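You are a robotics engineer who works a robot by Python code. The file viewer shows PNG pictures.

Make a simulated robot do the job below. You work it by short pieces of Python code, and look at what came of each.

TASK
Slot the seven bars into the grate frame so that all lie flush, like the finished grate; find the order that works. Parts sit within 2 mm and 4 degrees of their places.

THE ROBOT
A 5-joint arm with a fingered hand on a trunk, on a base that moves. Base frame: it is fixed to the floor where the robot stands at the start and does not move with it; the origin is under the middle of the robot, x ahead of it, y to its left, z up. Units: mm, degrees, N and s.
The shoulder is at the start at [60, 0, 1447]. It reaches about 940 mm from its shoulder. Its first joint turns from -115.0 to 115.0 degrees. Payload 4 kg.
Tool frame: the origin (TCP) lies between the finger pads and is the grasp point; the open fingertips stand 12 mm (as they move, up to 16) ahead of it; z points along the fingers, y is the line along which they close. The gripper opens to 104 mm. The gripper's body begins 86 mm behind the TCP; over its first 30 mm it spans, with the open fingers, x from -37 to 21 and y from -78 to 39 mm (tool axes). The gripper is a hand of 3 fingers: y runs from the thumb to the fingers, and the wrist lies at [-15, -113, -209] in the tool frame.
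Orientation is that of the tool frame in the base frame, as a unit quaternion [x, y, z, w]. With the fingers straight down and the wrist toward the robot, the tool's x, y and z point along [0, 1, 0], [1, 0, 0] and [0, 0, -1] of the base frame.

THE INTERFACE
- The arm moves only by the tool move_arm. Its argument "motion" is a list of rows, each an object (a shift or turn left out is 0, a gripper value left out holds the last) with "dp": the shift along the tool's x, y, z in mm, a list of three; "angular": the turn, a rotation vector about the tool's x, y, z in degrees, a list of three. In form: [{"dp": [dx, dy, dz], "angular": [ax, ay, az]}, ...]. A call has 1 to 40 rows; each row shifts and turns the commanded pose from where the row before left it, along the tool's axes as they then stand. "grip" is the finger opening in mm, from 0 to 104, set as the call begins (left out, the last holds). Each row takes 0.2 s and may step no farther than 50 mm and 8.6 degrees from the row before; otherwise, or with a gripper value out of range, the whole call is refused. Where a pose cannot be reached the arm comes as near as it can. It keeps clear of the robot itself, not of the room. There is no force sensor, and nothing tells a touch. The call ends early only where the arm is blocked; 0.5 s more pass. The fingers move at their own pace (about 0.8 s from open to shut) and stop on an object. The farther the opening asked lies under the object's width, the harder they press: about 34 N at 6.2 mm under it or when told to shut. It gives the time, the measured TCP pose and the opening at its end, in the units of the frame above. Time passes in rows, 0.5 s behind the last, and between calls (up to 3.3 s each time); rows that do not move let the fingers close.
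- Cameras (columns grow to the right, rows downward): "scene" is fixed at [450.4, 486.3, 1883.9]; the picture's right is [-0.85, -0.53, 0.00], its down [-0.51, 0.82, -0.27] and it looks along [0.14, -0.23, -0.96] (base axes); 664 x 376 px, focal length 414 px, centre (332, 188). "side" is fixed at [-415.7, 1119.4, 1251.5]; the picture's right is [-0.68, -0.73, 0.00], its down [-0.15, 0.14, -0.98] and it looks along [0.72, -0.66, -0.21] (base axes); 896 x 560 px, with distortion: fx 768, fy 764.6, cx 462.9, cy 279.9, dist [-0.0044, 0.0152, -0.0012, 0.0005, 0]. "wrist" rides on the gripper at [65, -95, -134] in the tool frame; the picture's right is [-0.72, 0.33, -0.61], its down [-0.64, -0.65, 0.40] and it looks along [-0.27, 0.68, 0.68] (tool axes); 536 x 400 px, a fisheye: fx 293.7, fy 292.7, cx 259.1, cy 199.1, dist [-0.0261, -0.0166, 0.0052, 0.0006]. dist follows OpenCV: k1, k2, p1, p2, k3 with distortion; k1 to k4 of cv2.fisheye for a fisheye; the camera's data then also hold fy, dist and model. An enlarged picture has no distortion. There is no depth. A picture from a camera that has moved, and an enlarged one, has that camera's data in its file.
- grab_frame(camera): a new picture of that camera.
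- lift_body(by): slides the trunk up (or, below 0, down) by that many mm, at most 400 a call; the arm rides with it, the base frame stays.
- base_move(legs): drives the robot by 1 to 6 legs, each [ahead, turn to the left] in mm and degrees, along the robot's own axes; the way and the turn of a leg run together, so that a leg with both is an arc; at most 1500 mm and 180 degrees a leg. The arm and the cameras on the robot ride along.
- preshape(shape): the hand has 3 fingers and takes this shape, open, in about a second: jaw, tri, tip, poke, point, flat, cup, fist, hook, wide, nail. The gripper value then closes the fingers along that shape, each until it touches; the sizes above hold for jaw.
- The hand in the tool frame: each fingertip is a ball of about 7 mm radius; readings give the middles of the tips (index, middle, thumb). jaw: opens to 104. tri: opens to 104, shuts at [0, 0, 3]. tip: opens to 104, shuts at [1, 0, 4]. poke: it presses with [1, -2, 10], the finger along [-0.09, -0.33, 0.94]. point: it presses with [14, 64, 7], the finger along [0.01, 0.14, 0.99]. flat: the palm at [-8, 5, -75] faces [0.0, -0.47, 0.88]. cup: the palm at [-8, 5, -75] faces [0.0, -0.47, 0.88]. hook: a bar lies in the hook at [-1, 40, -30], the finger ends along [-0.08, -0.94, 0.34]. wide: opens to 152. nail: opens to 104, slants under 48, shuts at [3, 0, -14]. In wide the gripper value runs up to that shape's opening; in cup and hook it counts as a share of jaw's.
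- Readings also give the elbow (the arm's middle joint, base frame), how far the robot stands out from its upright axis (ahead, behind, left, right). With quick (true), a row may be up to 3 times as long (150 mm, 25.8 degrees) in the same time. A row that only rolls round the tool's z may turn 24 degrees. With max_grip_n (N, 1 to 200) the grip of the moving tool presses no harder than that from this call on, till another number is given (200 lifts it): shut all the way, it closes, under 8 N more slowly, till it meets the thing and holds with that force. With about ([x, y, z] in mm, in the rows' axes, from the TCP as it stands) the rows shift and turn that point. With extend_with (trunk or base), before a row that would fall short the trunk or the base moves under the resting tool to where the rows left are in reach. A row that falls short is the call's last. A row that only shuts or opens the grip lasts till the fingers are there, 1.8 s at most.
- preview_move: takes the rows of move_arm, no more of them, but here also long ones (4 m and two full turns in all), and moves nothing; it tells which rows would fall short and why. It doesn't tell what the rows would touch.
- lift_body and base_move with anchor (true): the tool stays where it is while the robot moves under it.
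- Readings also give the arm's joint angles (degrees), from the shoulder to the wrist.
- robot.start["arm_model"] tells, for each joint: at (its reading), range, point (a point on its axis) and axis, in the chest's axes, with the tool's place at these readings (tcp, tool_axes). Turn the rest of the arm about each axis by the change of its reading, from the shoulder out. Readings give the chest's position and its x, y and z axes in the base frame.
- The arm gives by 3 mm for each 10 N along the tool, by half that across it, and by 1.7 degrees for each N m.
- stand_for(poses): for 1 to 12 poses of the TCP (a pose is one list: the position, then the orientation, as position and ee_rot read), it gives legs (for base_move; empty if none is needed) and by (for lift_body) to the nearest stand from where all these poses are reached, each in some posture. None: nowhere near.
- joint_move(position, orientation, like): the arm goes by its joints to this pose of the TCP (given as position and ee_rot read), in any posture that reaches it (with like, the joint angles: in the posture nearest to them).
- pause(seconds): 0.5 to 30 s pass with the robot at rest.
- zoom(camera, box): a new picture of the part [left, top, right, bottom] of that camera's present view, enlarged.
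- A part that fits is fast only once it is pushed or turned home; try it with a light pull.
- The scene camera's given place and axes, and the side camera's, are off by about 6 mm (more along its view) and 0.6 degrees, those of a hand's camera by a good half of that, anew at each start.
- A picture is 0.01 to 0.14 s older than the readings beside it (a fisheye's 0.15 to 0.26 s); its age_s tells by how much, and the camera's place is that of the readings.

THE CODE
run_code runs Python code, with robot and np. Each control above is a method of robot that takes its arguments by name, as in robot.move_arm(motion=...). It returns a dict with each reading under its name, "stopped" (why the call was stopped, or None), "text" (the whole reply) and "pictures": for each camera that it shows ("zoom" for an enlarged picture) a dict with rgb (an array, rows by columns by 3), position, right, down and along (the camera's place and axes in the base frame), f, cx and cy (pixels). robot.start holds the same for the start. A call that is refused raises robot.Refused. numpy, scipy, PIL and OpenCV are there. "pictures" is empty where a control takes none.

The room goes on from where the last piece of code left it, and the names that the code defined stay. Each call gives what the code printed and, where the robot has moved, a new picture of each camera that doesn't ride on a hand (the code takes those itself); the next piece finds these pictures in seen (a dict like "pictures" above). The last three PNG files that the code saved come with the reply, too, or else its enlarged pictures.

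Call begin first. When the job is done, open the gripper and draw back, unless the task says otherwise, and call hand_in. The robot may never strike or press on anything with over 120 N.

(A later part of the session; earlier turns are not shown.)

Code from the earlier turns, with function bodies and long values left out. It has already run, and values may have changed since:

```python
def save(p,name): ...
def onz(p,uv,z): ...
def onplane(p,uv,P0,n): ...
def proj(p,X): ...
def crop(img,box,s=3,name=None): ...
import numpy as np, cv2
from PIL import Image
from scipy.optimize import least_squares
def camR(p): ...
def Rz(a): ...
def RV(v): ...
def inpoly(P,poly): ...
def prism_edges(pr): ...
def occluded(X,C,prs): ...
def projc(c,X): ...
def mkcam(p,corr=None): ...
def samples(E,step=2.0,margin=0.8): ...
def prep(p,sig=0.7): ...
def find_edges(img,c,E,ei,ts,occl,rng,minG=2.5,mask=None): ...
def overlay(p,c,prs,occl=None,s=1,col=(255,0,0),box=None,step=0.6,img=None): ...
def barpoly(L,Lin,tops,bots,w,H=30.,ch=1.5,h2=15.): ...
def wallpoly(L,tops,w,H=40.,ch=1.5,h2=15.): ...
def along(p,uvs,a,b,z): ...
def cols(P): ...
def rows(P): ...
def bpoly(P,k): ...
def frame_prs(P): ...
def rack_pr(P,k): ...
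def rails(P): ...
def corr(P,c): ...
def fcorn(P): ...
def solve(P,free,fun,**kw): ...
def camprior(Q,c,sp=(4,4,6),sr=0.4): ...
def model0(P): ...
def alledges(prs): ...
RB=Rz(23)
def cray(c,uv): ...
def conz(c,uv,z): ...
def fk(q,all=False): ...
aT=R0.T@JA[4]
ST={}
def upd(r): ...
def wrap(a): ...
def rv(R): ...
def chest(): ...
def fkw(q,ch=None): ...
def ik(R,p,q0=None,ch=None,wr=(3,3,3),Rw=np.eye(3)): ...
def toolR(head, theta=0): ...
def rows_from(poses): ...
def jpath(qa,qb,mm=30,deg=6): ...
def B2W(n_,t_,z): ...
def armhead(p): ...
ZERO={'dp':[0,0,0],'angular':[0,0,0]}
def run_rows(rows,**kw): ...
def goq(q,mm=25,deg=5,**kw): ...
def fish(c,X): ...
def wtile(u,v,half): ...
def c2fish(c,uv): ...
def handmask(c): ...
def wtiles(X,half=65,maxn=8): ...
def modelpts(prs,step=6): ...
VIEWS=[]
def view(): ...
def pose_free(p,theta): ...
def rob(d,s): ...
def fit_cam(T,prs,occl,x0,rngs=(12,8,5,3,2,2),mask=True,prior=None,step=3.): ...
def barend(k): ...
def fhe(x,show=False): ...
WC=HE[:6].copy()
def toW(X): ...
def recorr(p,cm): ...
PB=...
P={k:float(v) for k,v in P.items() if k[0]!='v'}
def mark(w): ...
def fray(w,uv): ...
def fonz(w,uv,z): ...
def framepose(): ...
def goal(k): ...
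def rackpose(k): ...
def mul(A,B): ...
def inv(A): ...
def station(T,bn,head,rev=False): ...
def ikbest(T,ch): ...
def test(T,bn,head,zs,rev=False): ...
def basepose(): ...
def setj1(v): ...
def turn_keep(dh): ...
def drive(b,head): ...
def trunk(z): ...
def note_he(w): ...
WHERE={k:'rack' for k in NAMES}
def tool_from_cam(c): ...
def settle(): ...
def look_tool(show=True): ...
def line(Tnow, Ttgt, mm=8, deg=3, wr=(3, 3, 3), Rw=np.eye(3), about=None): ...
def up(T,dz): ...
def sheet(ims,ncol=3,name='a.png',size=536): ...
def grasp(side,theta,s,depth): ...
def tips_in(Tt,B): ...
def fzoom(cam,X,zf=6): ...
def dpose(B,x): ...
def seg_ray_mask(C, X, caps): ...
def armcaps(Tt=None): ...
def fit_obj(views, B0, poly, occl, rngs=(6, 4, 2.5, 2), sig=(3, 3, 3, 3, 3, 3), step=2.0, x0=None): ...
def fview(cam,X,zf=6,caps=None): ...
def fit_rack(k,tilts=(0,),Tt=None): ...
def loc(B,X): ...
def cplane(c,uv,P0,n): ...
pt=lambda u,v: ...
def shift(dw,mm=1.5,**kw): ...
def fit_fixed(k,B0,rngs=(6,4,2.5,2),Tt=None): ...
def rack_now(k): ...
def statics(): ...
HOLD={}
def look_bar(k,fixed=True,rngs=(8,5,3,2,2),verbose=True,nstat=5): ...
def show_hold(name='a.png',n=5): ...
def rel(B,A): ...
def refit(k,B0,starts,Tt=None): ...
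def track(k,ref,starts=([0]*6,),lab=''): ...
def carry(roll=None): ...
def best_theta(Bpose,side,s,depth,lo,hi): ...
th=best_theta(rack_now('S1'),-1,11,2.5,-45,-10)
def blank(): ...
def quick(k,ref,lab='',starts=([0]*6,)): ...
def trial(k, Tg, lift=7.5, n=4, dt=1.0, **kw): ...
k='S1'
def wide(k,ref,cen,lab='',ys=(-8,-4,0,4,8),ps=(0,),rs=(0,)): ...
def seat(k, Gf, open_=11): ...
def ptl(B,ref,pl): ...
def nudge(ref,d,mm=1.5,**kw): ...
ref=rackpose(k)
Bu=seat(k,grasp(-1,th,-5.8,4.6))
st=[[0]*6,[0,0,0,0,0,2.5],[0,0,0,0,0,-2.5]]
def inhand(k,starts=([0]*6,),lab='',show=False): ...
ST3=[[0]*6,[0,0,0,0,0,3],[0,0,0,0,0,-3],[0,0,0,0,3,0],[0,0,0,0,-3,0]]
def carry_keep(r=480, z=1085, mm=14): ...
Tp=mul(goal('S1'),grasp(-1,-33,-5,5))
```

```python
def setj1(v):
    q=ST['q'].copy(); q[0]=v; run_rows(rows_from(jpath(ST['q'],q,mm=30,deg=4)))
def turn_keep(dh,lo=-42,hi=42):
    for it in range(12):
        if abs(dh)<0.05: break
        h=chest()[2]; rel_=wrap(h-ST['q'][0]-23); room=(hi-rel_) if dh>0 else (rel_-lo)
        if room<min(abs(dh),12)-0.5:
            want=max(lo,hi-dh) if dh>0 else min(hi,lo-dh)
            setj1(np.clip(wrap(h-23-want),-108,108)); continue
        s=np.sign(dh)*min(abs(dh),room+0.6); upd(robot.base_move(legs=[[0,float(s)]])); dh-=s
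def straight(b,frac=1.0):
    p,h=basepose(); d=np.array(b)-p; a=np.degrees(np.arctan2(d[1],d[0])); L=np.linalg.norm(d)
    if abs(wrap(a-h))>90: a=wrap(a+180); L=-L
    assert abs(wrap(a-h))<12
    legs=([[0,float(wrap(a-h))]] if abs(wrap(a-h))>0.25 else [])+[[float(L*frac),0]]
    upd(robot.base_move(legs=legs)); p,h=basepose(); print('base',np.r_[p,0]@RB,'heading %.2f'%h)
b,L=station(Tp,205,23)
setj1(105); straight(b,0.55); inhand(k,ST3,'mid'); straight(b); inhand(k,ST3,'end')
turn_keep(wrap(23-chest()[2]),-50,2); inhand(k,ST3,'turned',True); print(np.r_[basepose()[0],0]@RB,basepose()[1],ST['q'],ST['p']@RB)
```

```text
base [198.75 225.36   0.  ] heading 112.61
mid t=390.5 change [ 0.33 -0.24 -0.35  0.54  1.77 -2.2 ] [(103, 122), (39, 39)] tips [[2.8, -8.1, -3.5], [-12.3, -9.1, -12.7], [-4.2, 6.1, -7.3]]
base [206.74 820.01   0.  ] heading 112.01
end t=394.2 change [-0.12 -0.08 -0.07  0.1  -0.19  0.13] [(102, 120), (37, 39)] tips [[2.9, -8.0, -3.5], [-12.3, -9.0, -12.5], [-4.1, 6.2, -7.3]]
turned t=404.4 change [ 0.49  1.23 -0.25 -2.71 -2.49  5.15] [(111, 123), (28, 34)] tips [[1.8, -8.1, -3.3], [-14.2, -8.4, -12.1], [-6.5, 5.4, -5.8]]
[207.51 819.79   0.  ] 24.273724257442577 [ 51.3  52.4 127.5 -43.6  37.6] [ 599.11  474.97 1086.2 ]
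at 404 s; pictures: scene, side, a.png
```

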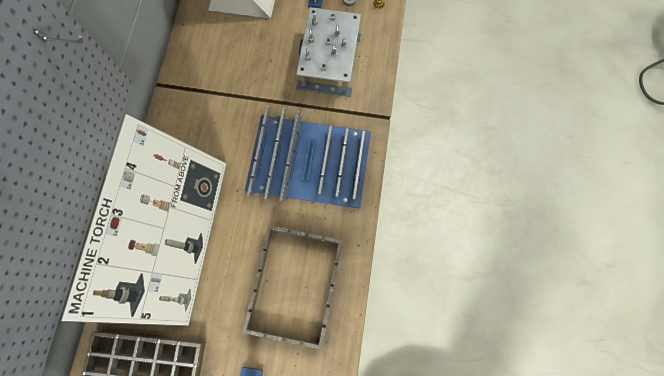

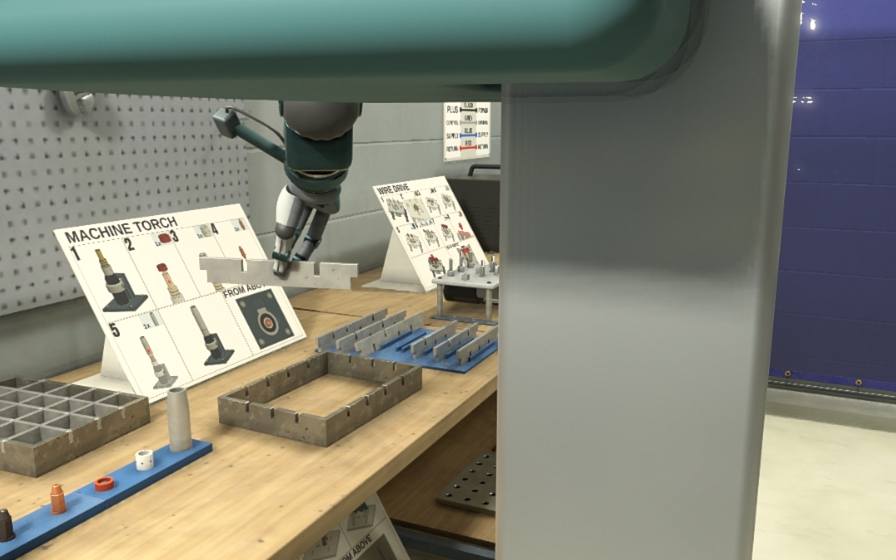

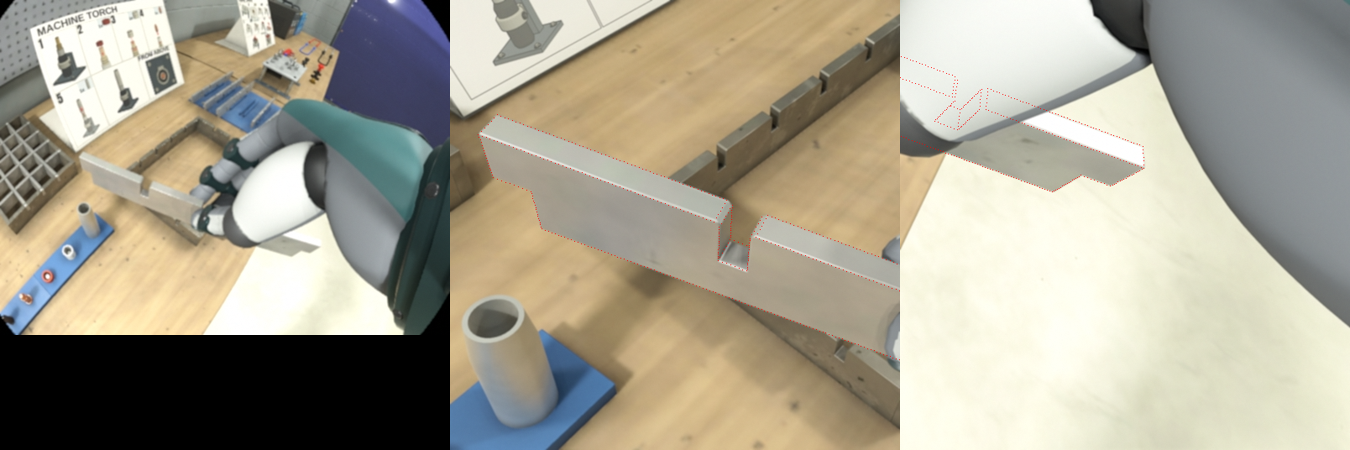

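```python
def bar_to(Btgt,Bnow=None,pl=(0,0,-15),wr=(2,1,2),mm=8,deg=2,go=True,**kw):
    # move so that the bar's point pl comes where it lies in Btgt; turn as near as the arm can
    G=HOLD['G']; Bnow=mul((ST['R'],ST['p']),G) if Bnow is None else Bnow
    Tn=mul(Bnow,inv(G)); Tt_=mul(Btgt,inv(G)); ab=G[0]@np.array(pl,float)+G[1]
    rows_,ep,er,q=line(Tn,Tt_,mm=mm,deg=deg,wr=wr,Rw=Btgt[0],about=ab)
    if go:
        assert np.linalg.norm(ep)<1,ep
        run_rows(rows_,**kw)
    return ep,er,q
g=goal(k); print('now',rel(mul((ST['R'],ST['p']),HOLD['G']),g))
Tn=(ST['R'],ST['p']); rows_,ep,er,q=line(Tn,(Rz(-5)@Tn[0],B2W(680,265,1086)),mm=20); print(ep,er,q); run_rows(rows_)
trunk(1330); inhand(k,ST3); print('now',rel(mul((ST['R'],ST['p']),HOLD['G']),g))
print(bar_to(up(g,70),go=False))
```

```text
now [-103.3   238.22  231.54   -1.97   -1.98   19.08]
[0. 0. 0.] [-0.44  0.29 -0.49] [ 57.34  65.81  82.47 -11.98  36.83]
 t=409.3 change [ 0.59 -0.54 -0.14  1.29  1.85 -2.21] [(112, 123), (30, 36)] tips [[2.0, -7.6, -3.6], [-14.0, -8.7, -12.3], [-6.1, 6.6, -5.7]]
now [-12.06  31.87 114.55  -1.2    0.67  11.42]
(array([-0.  , -0.01,  0.  ]), array([ 1.36, -7.12,  2.08]), array([ 58.44,  76.42,  70.69, -12.43,  48.12]))
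at 409 s; pictures: scene, side, 849_zoom.png, 850_zoom.png
```

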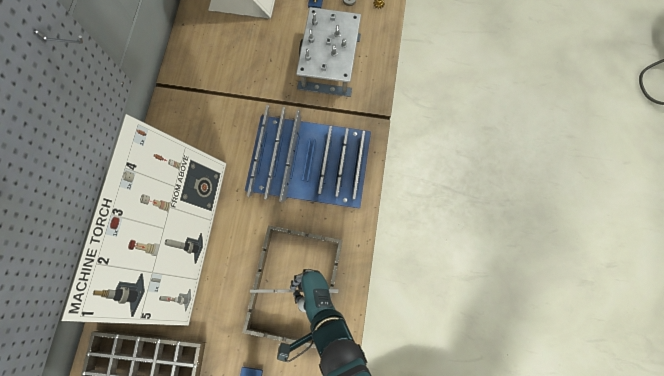

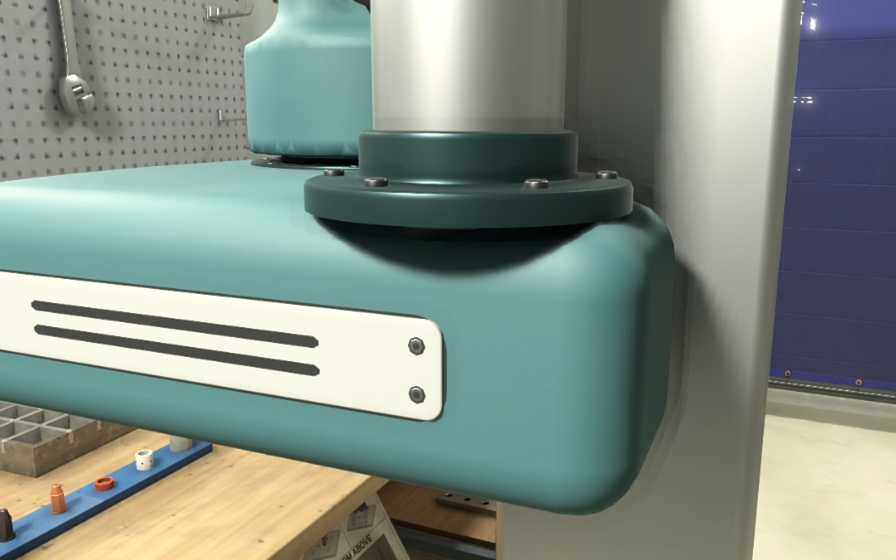

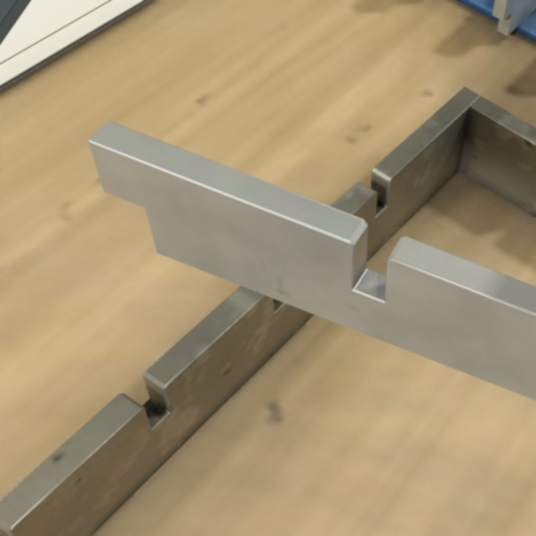

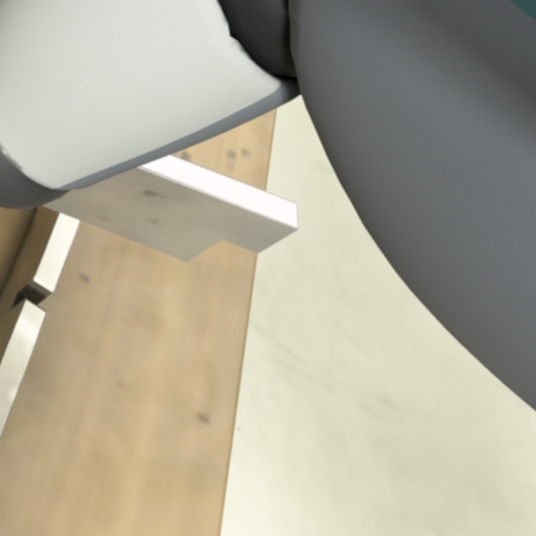

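```python
USE=['scene']
def meas(k,starts=ST3,lab='',wait=False,ref=None):
    if wait: upd(robot.pause(seconds=0.5))
    ref=goal(k) if ref is None else ref
    prs=statics(); poly=bpoly(P,k); Lh=poly[:,0].max()
    B0=mul((ST['R'],ST['p']),HOLD['G']); pr=B0+(poly,6.)
    ends=np.array([B0[1]+B0[0]@[s*(Lh-d),y,zz] for s in (-1,1) for d in (-5,0,10,20,30,40) for y in (-8,8) for zz in (0,-15,-30,-45)])
    w,Tb=wtiles(np.r_[modelpts([pr],5),ends],half=58,maxn=4); note_he(w)
    near=modelpts(prs); near=near[np.linalg.norm(near-ST['p'],axis=1)<200]
    T=Tb+wtiles(near,half=75,maxn=3)[1]; rl=rails(P)
    x,ni,na=fit_cam(T,prs,prs+rl+[pr],WC,rngs=(9,5,3,2),step=4.)
    Tt=tool_from_cam(mkcam(w,x)); B0=mul(Tt,HOLD['G']); caps=armcaps(Tt)
    V=[(z,mkcam(z,x),handmask(mkcam(z,x))) for z in Tb]
    VF=[fview(c,B0[1]+s*B0[0][:,0]*Lh*0.55-[0,0,15],caps=caps) for c in USE for s in ((-1,1) if (k[0]=='L' or c=='side') else (0,))]
    best=None
    for x0 in starts:
        res=fit_obj(V+VF,dpose(B0,x0),poly,prs+rl,rngs=(16,10,6,3,2),sig=(3,3,3,6,6,6),step=2.5); sc=sum(i for i,_ in res[2]); tot=sum(n_ for _,n_ in res[2])
        if best is None or sc>best[0]: best=(sc,res)
        if sc>0.8*tot and tot>150: break
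    res=best[1]; B=res[0]; HOLD.update(G=mul(inv(Tt),B),B=B,Tt=Tt,T=T,x=x,w=w,VF=VF,k=k)
    Li=Lh-P['wt']-P['gap']
    print(lab,'t=%.1f cam %d/%d bar %s'%(ST['r']['clock'],ni,na,res[2]),'\n   pose',rel(B,ref),'\n   corners -:',ptl(B,ref,[-Li,0,-29.8])-[-Li,0,0],'+:',ptl(B,ref,[Li,0,-29.8])-[Li,0,0],' tabs -:',ptl(B,ref,[-Lh+4,0,-14.75])[1:],'+:',ptl(B,ref,[Lh-4,0,-14.75])[1:])
    return B
def show(name='a.png',size=440):
    k=HOLD['k']; pr=HOLD['B']+(bpoly(P,k),P['th']); prs=statics(); ims=[]
    for z,c in [(z,mkcam(z,HOLD['x'])) for z in HOLD['T'][:2]]+[(v[0],v[1]) for v in HOLD['VF'][:1]]:
        im=overlay(z,c,prs,prs+[pr],col=(0,255,0),step=1.5); ims.append(overlay(z,c,[pr],prs+[pr],img=im,step=1.2))
    Image.fromarray(np.hstack([np.array(Image.fromarray(i).resize((int(i.shape[1]*size/i.shape[0]),size))) for i in ims])).save(name)
WR=(1.3,1,1.5)
print(bar_to(dpose(g,[0,14,70,0,0,0]),wr=WR)); B=meas(k)
print(bar_to(dpose(g,[0,14,43,0,0,0]),B,wr=WR,mm=5)); B=meas(k); print(tips_in(HOLD['Tt'],B)); show()
```

```text
(array([-0., -0., -0.]), array([ 2.66, -5.88,  2.96]), array([ 57.78,  75.04,  72.86, -11.51,  47.68]))
 t=411.2 cam 513/688 bar [(70, 81), (24, 31), (43, 60), (64, 77)] 
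   pose [-2.77 12.55 69.02  2.5  -4.9   2.82] 
   corners -: [ 0.16  9.83 31.89] +: [-0.68 17.99 46.83]  tabs -: [ 8.92 46.47] +: [17.52 62.21]
(array([-0., -0.,  0.]), array([ 2.39, -5.28,  2.71]), array([ 57.66,  79.32,  69.29, -12.71,  48.07]))
 t=412.8 cam 433/615 bar [(71, 84), (11, 15), (48, 63), (65, 76)] 
   pose [-1.17 13.48 41.93  2.82 -5.51  2.88] 
   corners -: [ 2.16 10.88  3.91] +: [ 1.14 19.15 20.7 ]  tabs -: [ 9.89 18.42] +: [18.59 36.11]
[[  1.45  -6.64  -1.88]
 [-14.53  -7.76 -10.66]
 [ -6.62   7.62  -4.12]]
at 413 s; pictures: scene, side, a.png
```

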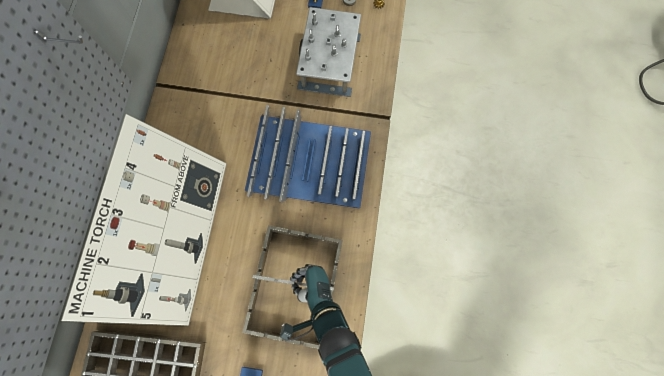

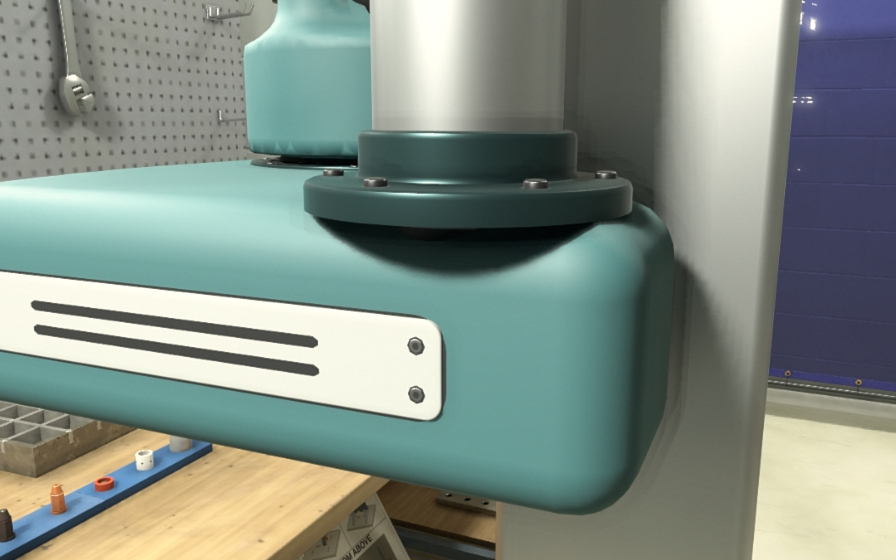

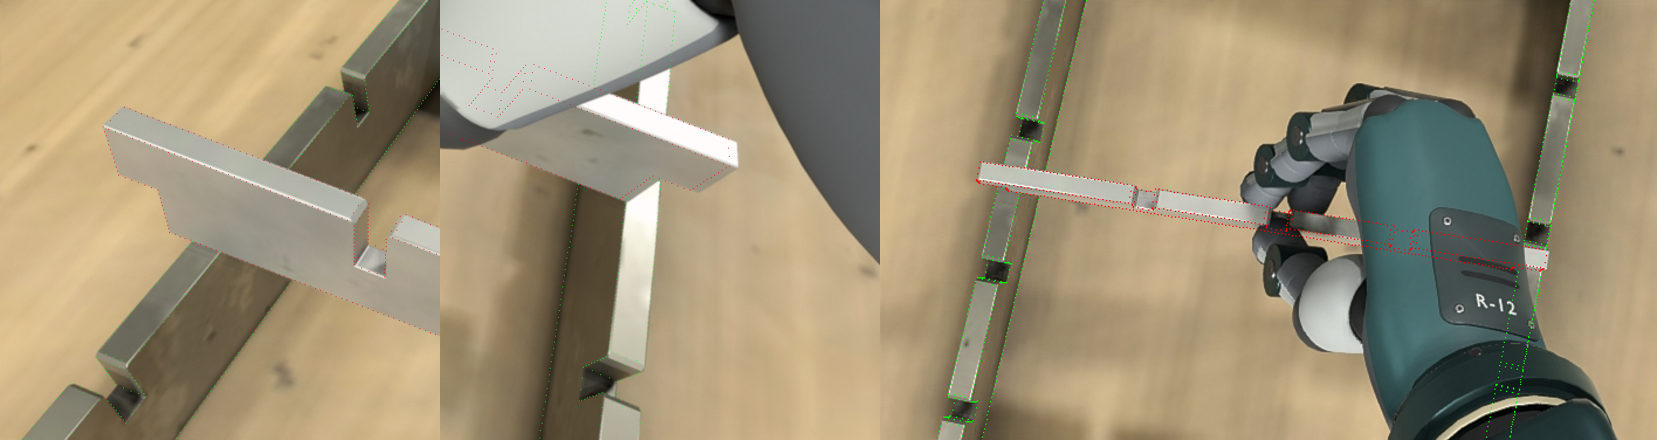

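```python
Pk=dict(PB); prs0=model0(Pk); E=alledges(prs0); ei,ts=samples(E,3.); Xs=E[ei,0]+ts[:,None]*(E[ei,1]-E[ei,0]); oc=prs0+rails(Pk); obs=[]
for j,v in enumerate(VIEWS):
    for z in v['T']:
        cc=mkcam(z,corr(Pk,'v%d_'%j)); i,q_,nr,G=find_edges(z['_im'],cc,E,ei,ts,oc,2.5,mask=handmask(cc)); obs.append((j,z,Xs[i],q_,nr,G))
def fI(x,split=False):
    r=[]
    for j,z,X,q_,nr,G in obs:
        c=mkcam(z,x[5+6*j:11+6*j]); Xc=(X-c['C'])@c['R'].T; m=Xc[:,:2]/Xc[:,2:]; th=np.arctan(np.linalg.norm(m,axis=1))
        rr=np.maximum(np.linalg.norm(m,axis=1),1e-6); m=m*(np.tan(th*(1+x[0]/100+x[1]/100*th**2))/rr)[:,None]
        uv=m*c['f']*[1,1+x[4]/100]+[c['cx']+x[2],c['cy']+x[3]]; r.append(rob(((uv-q_)*nr).sum(1),0.6)*np.clip(G/10,.3,1))
    return np.concatenate(r)
x0=np.r_[np.zeros(5),np.concatenate([corr(Pk,'v%d_'%j) for j in range(7)])]
r=least_squares(fI,x0,max_nfev=20); print(np.sum(fI(x0)**2),np.sum(r.fun**2),r.x[:5].round(3),np.sqrt(np.diag(np.linalg.inv(r.jac.T@r.jac)))[:5].round(3))
V=[(z,mkcam(z,HOLD['x']),handmask(mkcam(z,HOLD['x']))) for z in HOLD['T'][:3]]
res=fit_obj(V,HOLD['B'],bpoly(P,k),statics(),rngs=(8,5,3,2),sig=(3,3,3,6,6,6)); print(res[1:]); print(tips_in(HOLD['Tt'],res[0])); print(HOLD['x']-WC,(HOLD['Tt'][1]-ST['p'])@RB)
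```

```text
6418.427219324758 6387.324851890121 [ 0.01 -0.03  0.15  0.29 -0.02] [0.02 0.01 0.06 0.06 0.01]
(array([-0.5 ,  1.01,  1.59, -0.28,  0.33, -0.2 ]), [(78, 101), (32, 36), (52, 78)], array([0.04, 0.03, 0.05, 0.06, 0.05, 0.03]))
[[  2.    -7.62  -3.49]
 [-13.93  -8.75 -12.37]
 [ -6.11   6.62  -5.71]]
[-0.91  0.26 -0.29 -0.04 -0.28  0.24] [-1.62  0.04  0.39]
at 413 s; pictures: none, as the robot has not moved
```

```python
def wcheck():
    V=[(z,mkcam(z,HOLD['x']),handmask(mkcam(z,HOLD['x']))) for z in HOLD['T'][:3]]
    res=fit_obj(V,HOLD['B'],bpoly(P,HOLD['k']),statics(),rngs=(8,5,3,2),sig=(3,3,3,6,6,6)); print('   wrist-only diff',res[1],'tips',tips_in(HOLD['Tt'],res[0]).round(1).tolist())
B=meas(k,wait=True); wcheck(); print(HOLD['x']-WC); show()
```

```text
t=413.3 cam 430/603 bar [(67, 81), (25, 30), (40, 61), (64, 76)] 
   pose [-1.54 13.86 43.2   2.54 -5.16  2.68] 
   corners -: [ 1.55 11.38  5.69] +: [ 0.66 19.11 21.4 ]  tabs -: [10.47 20.25] +: [18.62 36.79]
   wrist-only diff [ 0.14  0.06  0.1  -0.03  0.09 -0.05] tips [[1.9, -7.6, -3.5], [-14.0, -8.8, -12.4], [-6.3, 6.6, -5.7]]
[-1.02 -0.03  0.42 -0.06 -0.3   0.23]
at 413 s; pictures: scene, side, a.png
```

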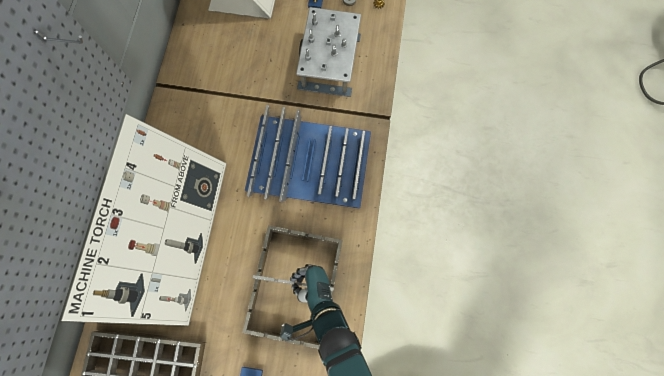

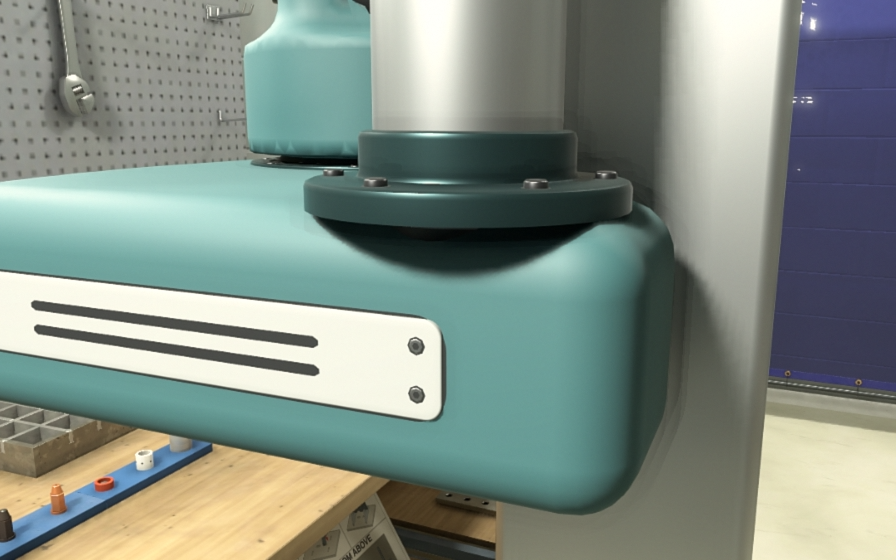

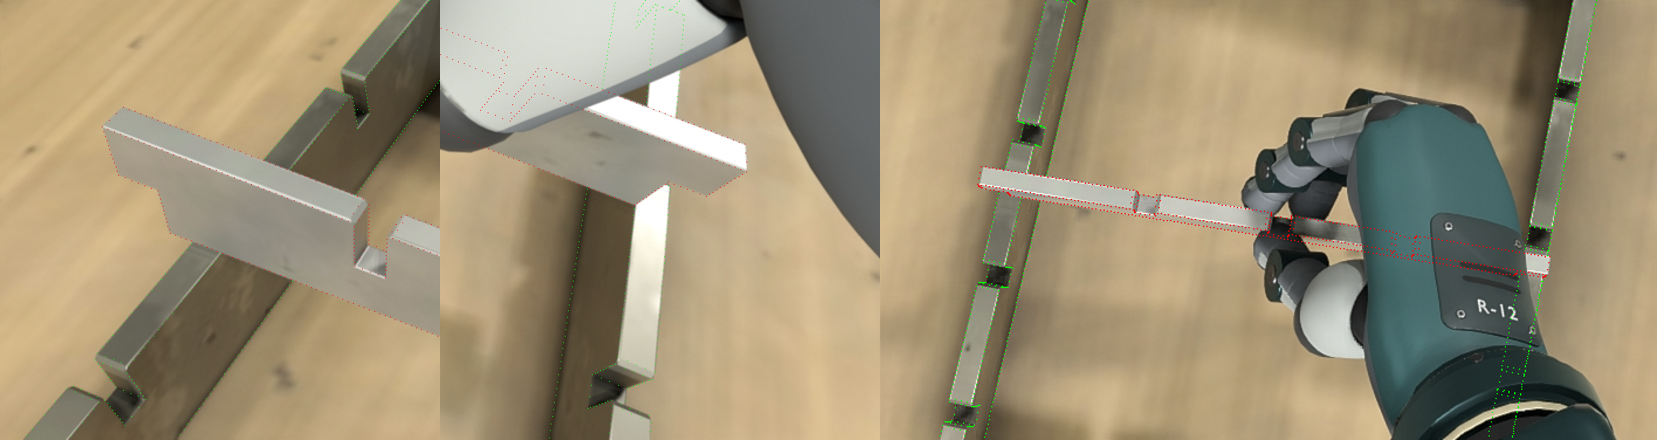

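```python
def corner(B,sg,ref=None):
    k=HOLD['k']; ref=goal(k) if ref is None else ref; Li=bpoly(P,k)[:,0].max()-P['wt']-P['gap']; return ptl(B,ref,[sg*Li,0,-29.8])-[sg*Li,0,0]
def tab(B,sg):
    k=HOLD['k']; Lh=bpoly(P,k)[:,0].max(); return ptl(B,goal(k),[sg*(Lh-4),0,-14.75])
nudge(g,[0,0,-12],mm=3); B=meas(k,wait=True)
c=corner(B,1); nudge(g,[0.1-c[0],0,-(c[2]-1.5)],mm=2); B=meas(k,wait=True); show()
```

```text
t=415.0 cam 413/556 bar [(65, 82), (31, 31), (39, 62), (66, 77)] 
   pose [ 0.07 13.8  31.08  2.64 -5.11  2.76] 
   corners -: [ 3.14 11.27 -6.35] +: [ 2.25 19.21  9.22]  tabs -: [10.33  8.2 ] +: [18.7  24.61]
 t=416.9 cam 409/552 bar [(65, 83), (30, 30), (47, 63), (77, 93)] 
   pose [-1.29 13.67 23.45  3.68 -2.99  2.75] 
   corners -: [  0.43  11.62 -10.89] +: [-0.   19.62 -1.61]  tabs -: [10.43  3.86] +: [18.85 13.64]
at 417 s; pictures: scene, side, a.png
```

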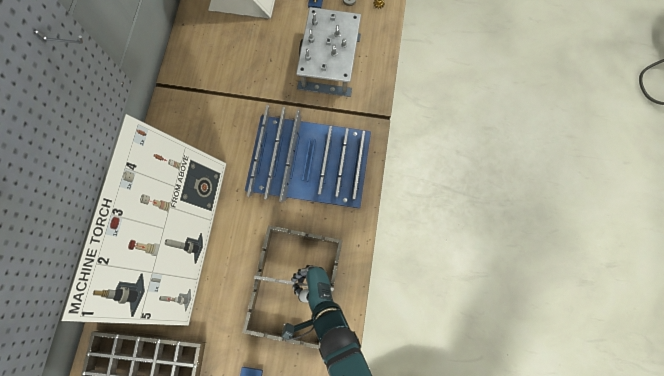

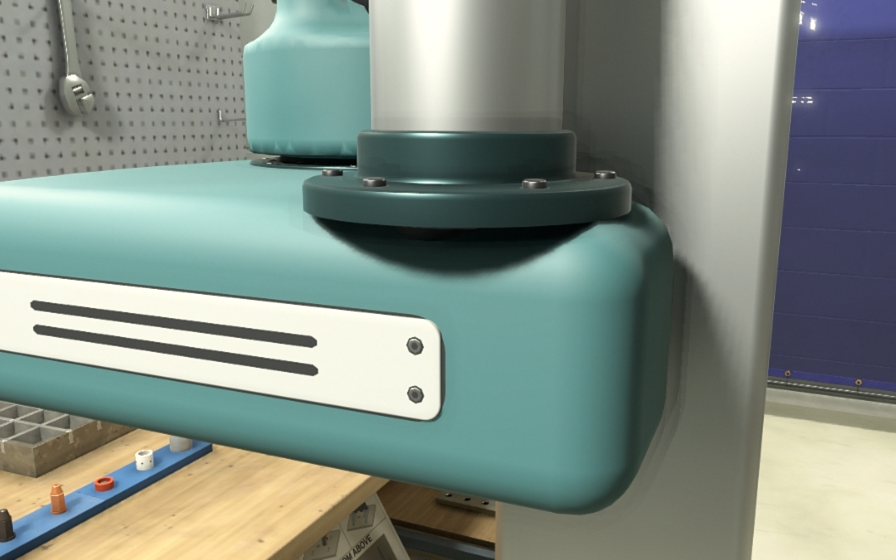

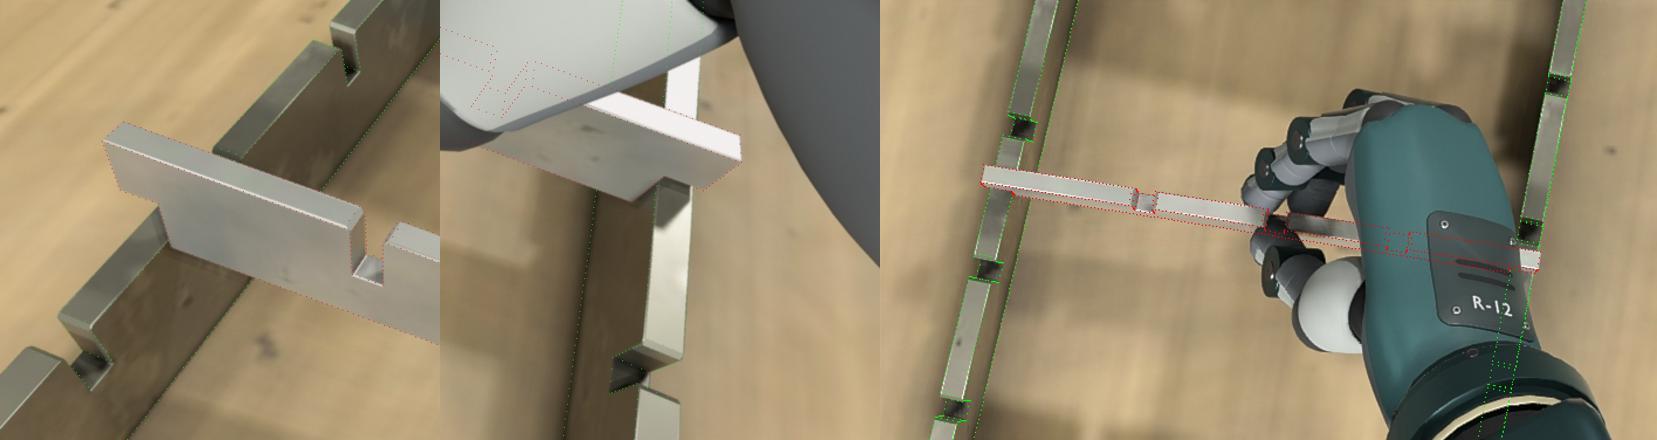

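```python
t_=tab(B,-1); nudge(g,[0,-t_[1],0],mm=3); B=meas(k,wait=True)
t_=tab(B,-1); nudge(g,[0.3,-t_[1],0],mm=3); nudge(g,[0,0,-(t_[2]+3.5)],mm=2); B=meas(k,wait=True); show()
```

```text
t=418.5 cam 370/480 bar [(62, 83), (34, 35), (49, 64), (71, 88)] 
   pose [-1.58  2.72 23.78  3.44 -3.67 -3.84] 
   corners -: [  0.76  10.39 -11.26] +: [ 0.02 -1.5  -0.56]  tabs -: [9.84 3.45] +: [-2.69 14.72]
 t=421.1 cam 485/632 bar [(64, 87), (29, 29), (49, 62), (71, 90)] 
   pose [-2.72 -6.34 17.14 -0.52 -1.25 -4.12] 
   corners -: [ -1.83  -0.44 -14.57] +: [ -2.32 -12.83 -10.74]  tabs -: [0.04 0.37] +: [-13.01   4.41]
at 421 s; pictures: scene, side, a.png
```

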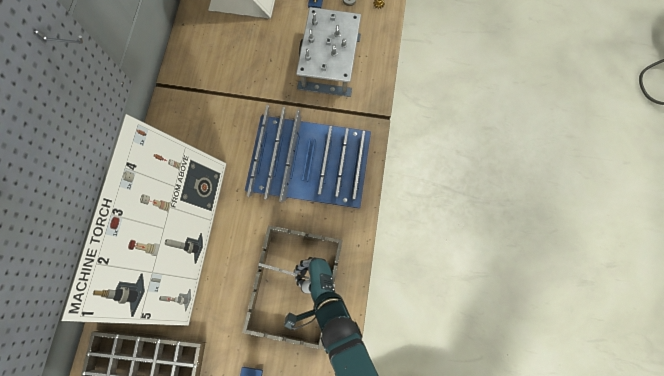

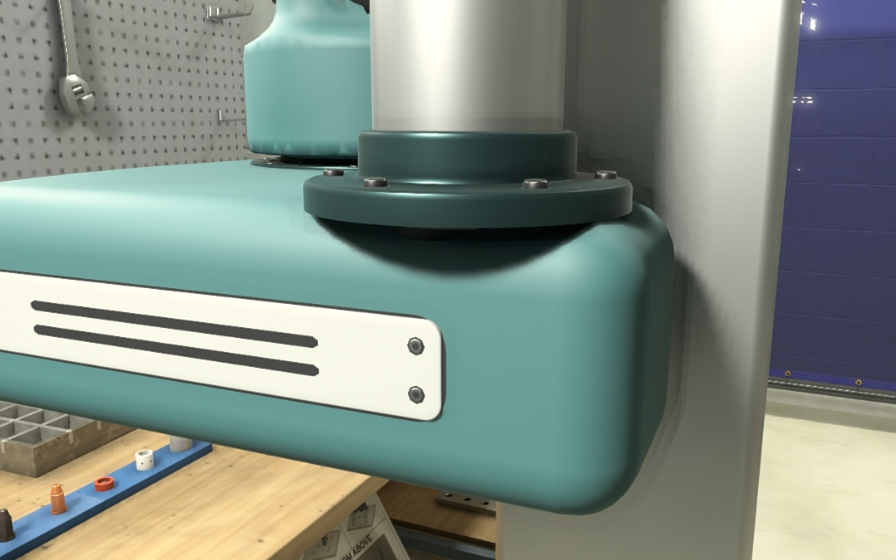

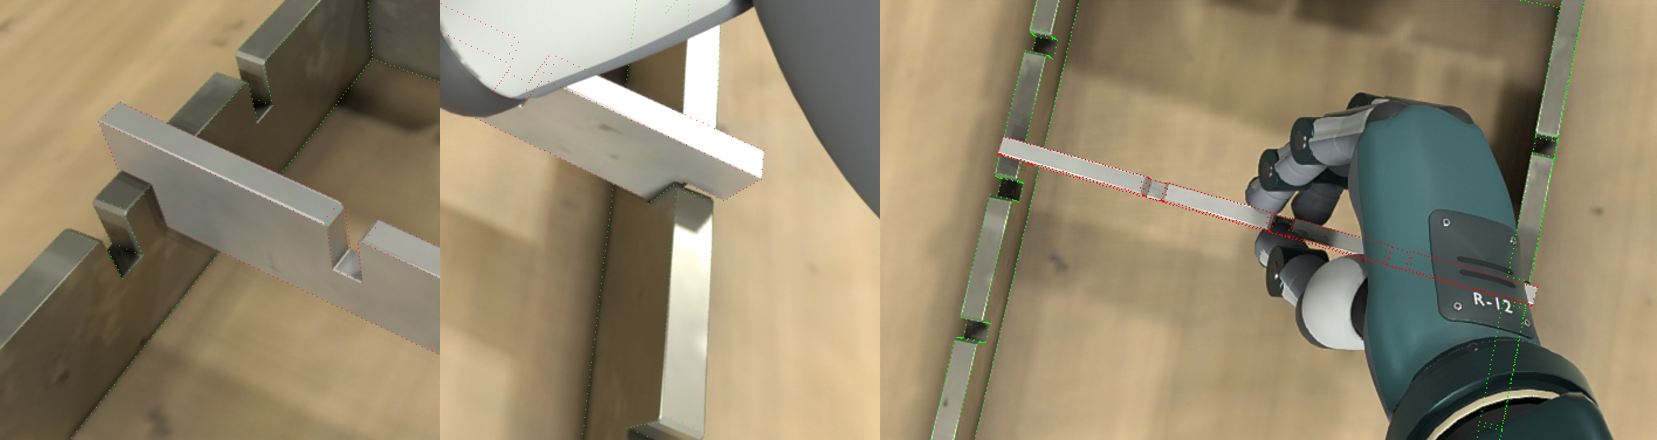

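```python
nudge(g,[0,6.0,0],mm=2); nudge(g,[1.8,0,0.3],mm=1); B=meas(k,wait=True,starts=[[0,0,0,0,0,3.5]]+ST3); wcheck(); show()
```

```text
t=423.4 cam 445/590 bar [(70, 90), (26, 32), (81, 102)] 
   pose [-1.31 -0.7  15.26 -0.28 -0.09 -0.23] 
   corners -: [ -1.26  -0.5  -14.67] +: [ -1.26  -1.2  -14.41]  tabs -: [-0.41  0.37] +: [-1.15  0.65]
   wrist-only diff [-0.17  0.1   0.12 -0.01 -0.28  0.14] tips [[0.8, -8.4, -2.5], [-12.9, -8.8, -11.7], [-6.5, 5.9, -4.8]]
at 423 s; pictures: scene, side, a.png
```

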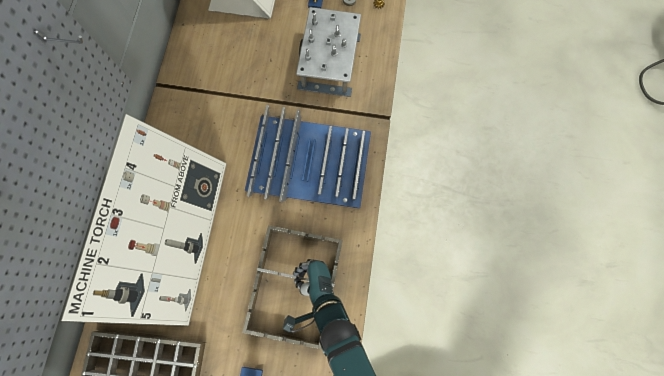

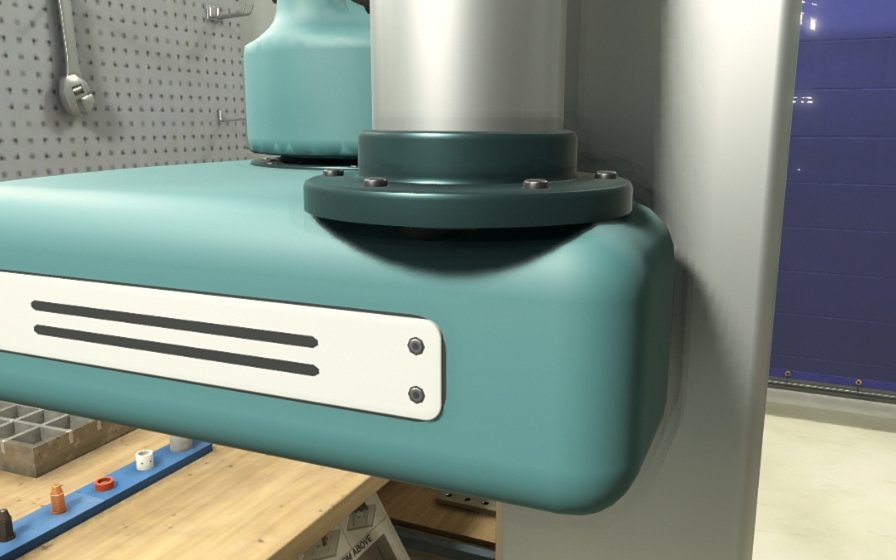

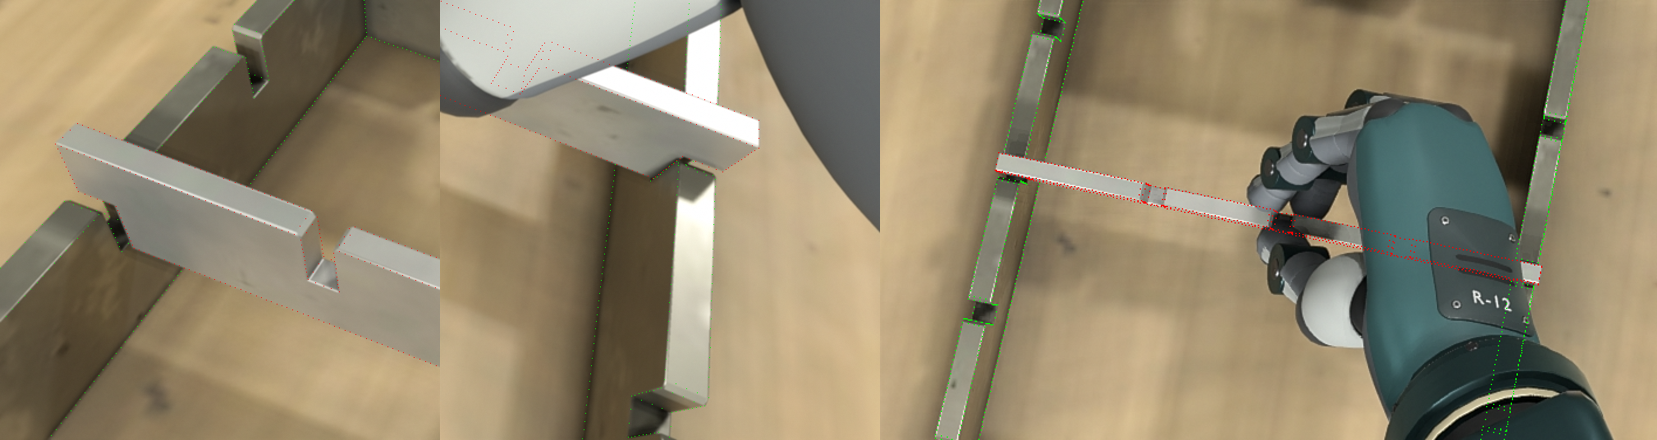

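```python
nudge(g,[1.2,0.7,0],mm=1); nudge(g,[0,0,-4],mm=1); B=meas(k,wait=True)
r_=rel(B,g)
if max(tab(B,-1)[2],tab(B,1)[2])<-1.3:
    nudge(g,[-r_[0],-r_[1],-(r_[2]-0.3)],mm=1.5); B=meas(k,wait=True)
show()
```

```text
t=425.6 cam 465/587 bar [(72, 90), (23, 29), (78, 99)] 
   pose [ 0.37  0.11 15.03 -0.4   0.3   2.73] 
   corners -: [  0.32  -4.21 -14.3 ] +: [  0.12   4.01 -15.24]  tabs -: [-4.32  0.78] +: [ 4.33 -0.21]
at 426 s; pictures: scene, side, a.png
```

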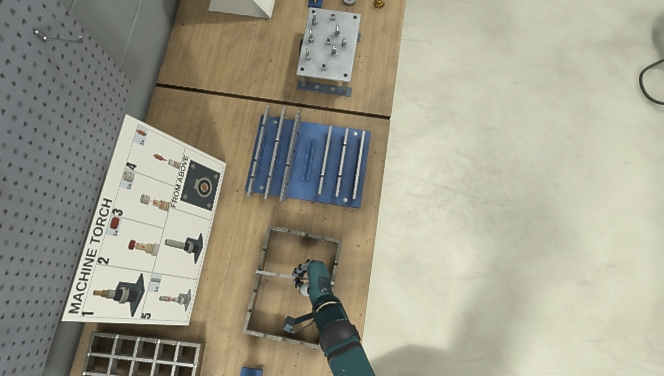

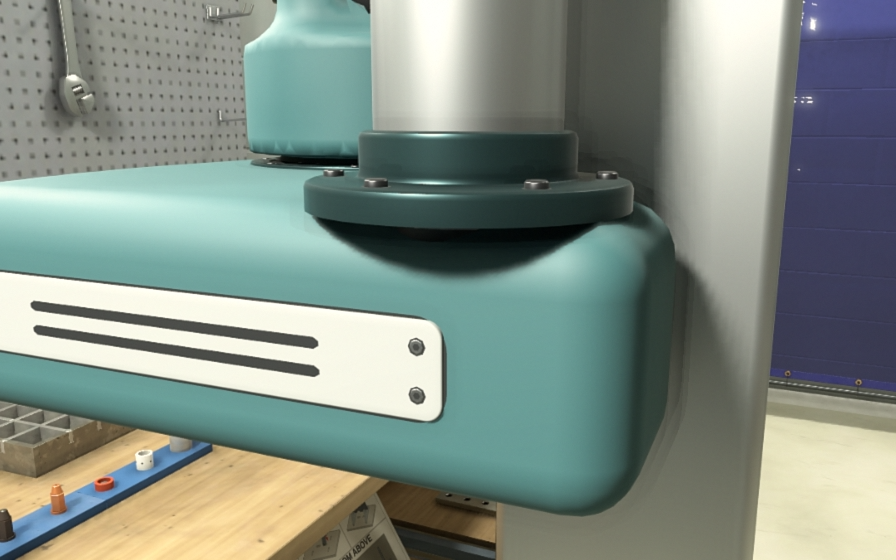

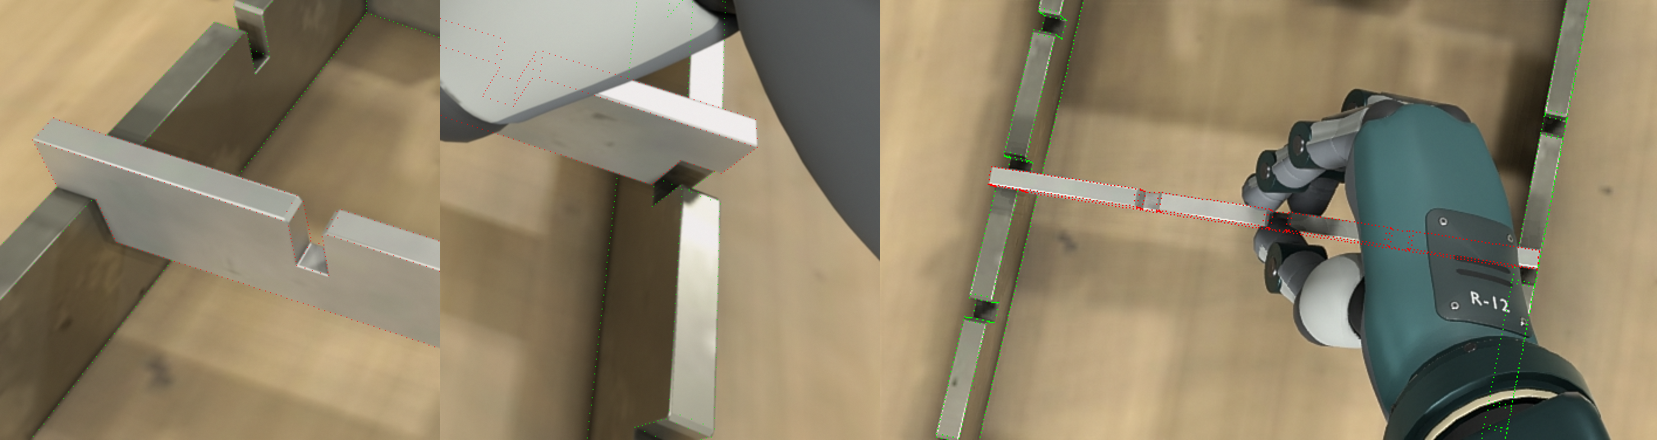

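```python
def tool_to(Ttgt,Tnow=None,mm=2,deg=1.5,wr=(3,3,3),Rw=np.eye(3),**kw):
    Tnow=HOLD['Tt'] if Tnow is None else Tnow
    rows_,ep,er,q=line(Tnow,Ttgt,mm=mm,deg=deg,wr=wr,Rw=Rw); assert np.linalg.norm(ep)<1,ep; run_rows(rows_,**kw); return er
def fixB(B):
    # the bar stays where it is while the hand moves
    HOLD['G']=mul(inv((ST['R'],ST['p'])),B)
run_rows([ZERO]*2,grip=12); fixB(B); B=meas(k,wait=True,lab='loose')
Bh=dpose(g,[rel(B,g)[0],rel(B,g)[1],15,0,0,-1.5]); th=best_theta(Bh,-1,-5.8,7,-45,-20); print(th)
print(tool_to(mul(Bh,grasp(-1,th,-6.2,7.5)))); fixB(B); B=meas(k,wait=True); print(tips_in(HOLD['Tt'],B))
run_rows([ZERO]*4,grip=0,max_grip_n=11); B=meas(k,wait=True,lab='closed'); print(tips_in(HOLD['Tt'],B))
nudge(g,[0,0,1.8]); B=meas(k,wait=True,lab='lifted'); show()
```

```text
loose t=427.3 cam 467/598 bar [(67, 87), (19, 26), (47, 61), (102, 128)] 
   pose [ 0.34  0.06 14.92 -0.42  0.25  2.76] 
   corners -: [  0.31  -4.32 -14.48] +: [  0.11   3.99 -15.27]  tabs -: [-4.43  0.59] +: [ 4.32 -0.24]
-35.0
[-0.17  0.11 -0.23]
 t=429.0 cam 464/610 bar [(67, 86), (14, 16), (48, 58), (105, 130)] 
   pose [ 0.32  0.14 14.99 -0.53  0.24  2.71] 
   corners -: [  0.3   -4.22 -14.43] +: [  0.1    3.95 -15.18]  tabs -: [-4.3   0.64] +: [ 4.3  -0.15]
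[[  2.95 -13.55  -6.09]
 [-12.97 -12.49 -16.26]
 [ -2.35  14.69  -9.4 ]]
closed t=431.2 cam 465/606 bar [(69, 87), (13, 19), (48, 57), (90, 112)] 
   pose [ 0.31  1.97 14.95 -0.21  0.25  2.31] 
   corners -: [  0.25  -1.62 -14.47] +: [  0.11   5.33 -15.23]  tabs -: [-1.75  0.6 ] +: [ 5.58 -0.2 ]
[[  2.92  -8.75  -6.38]
 [-11.53  -8.98 -15.1 ]
 [ -3.45   8.06  -9.47]]
lifted t=432.4 cam 445/571 bar [(74, 90), (23, 29), (103, 115)] 
   pose [ 0.95  1.97 15.95 -0.73  0.65 -3.99] 
   corners -: [  0.81   7.62 -12.91] +: [  0.38  -4.41 -14.79]  tabs -: [8.12 2.18] +: [-4.55  0.21]
at 432 s; pictures: scene, side, a.png
```

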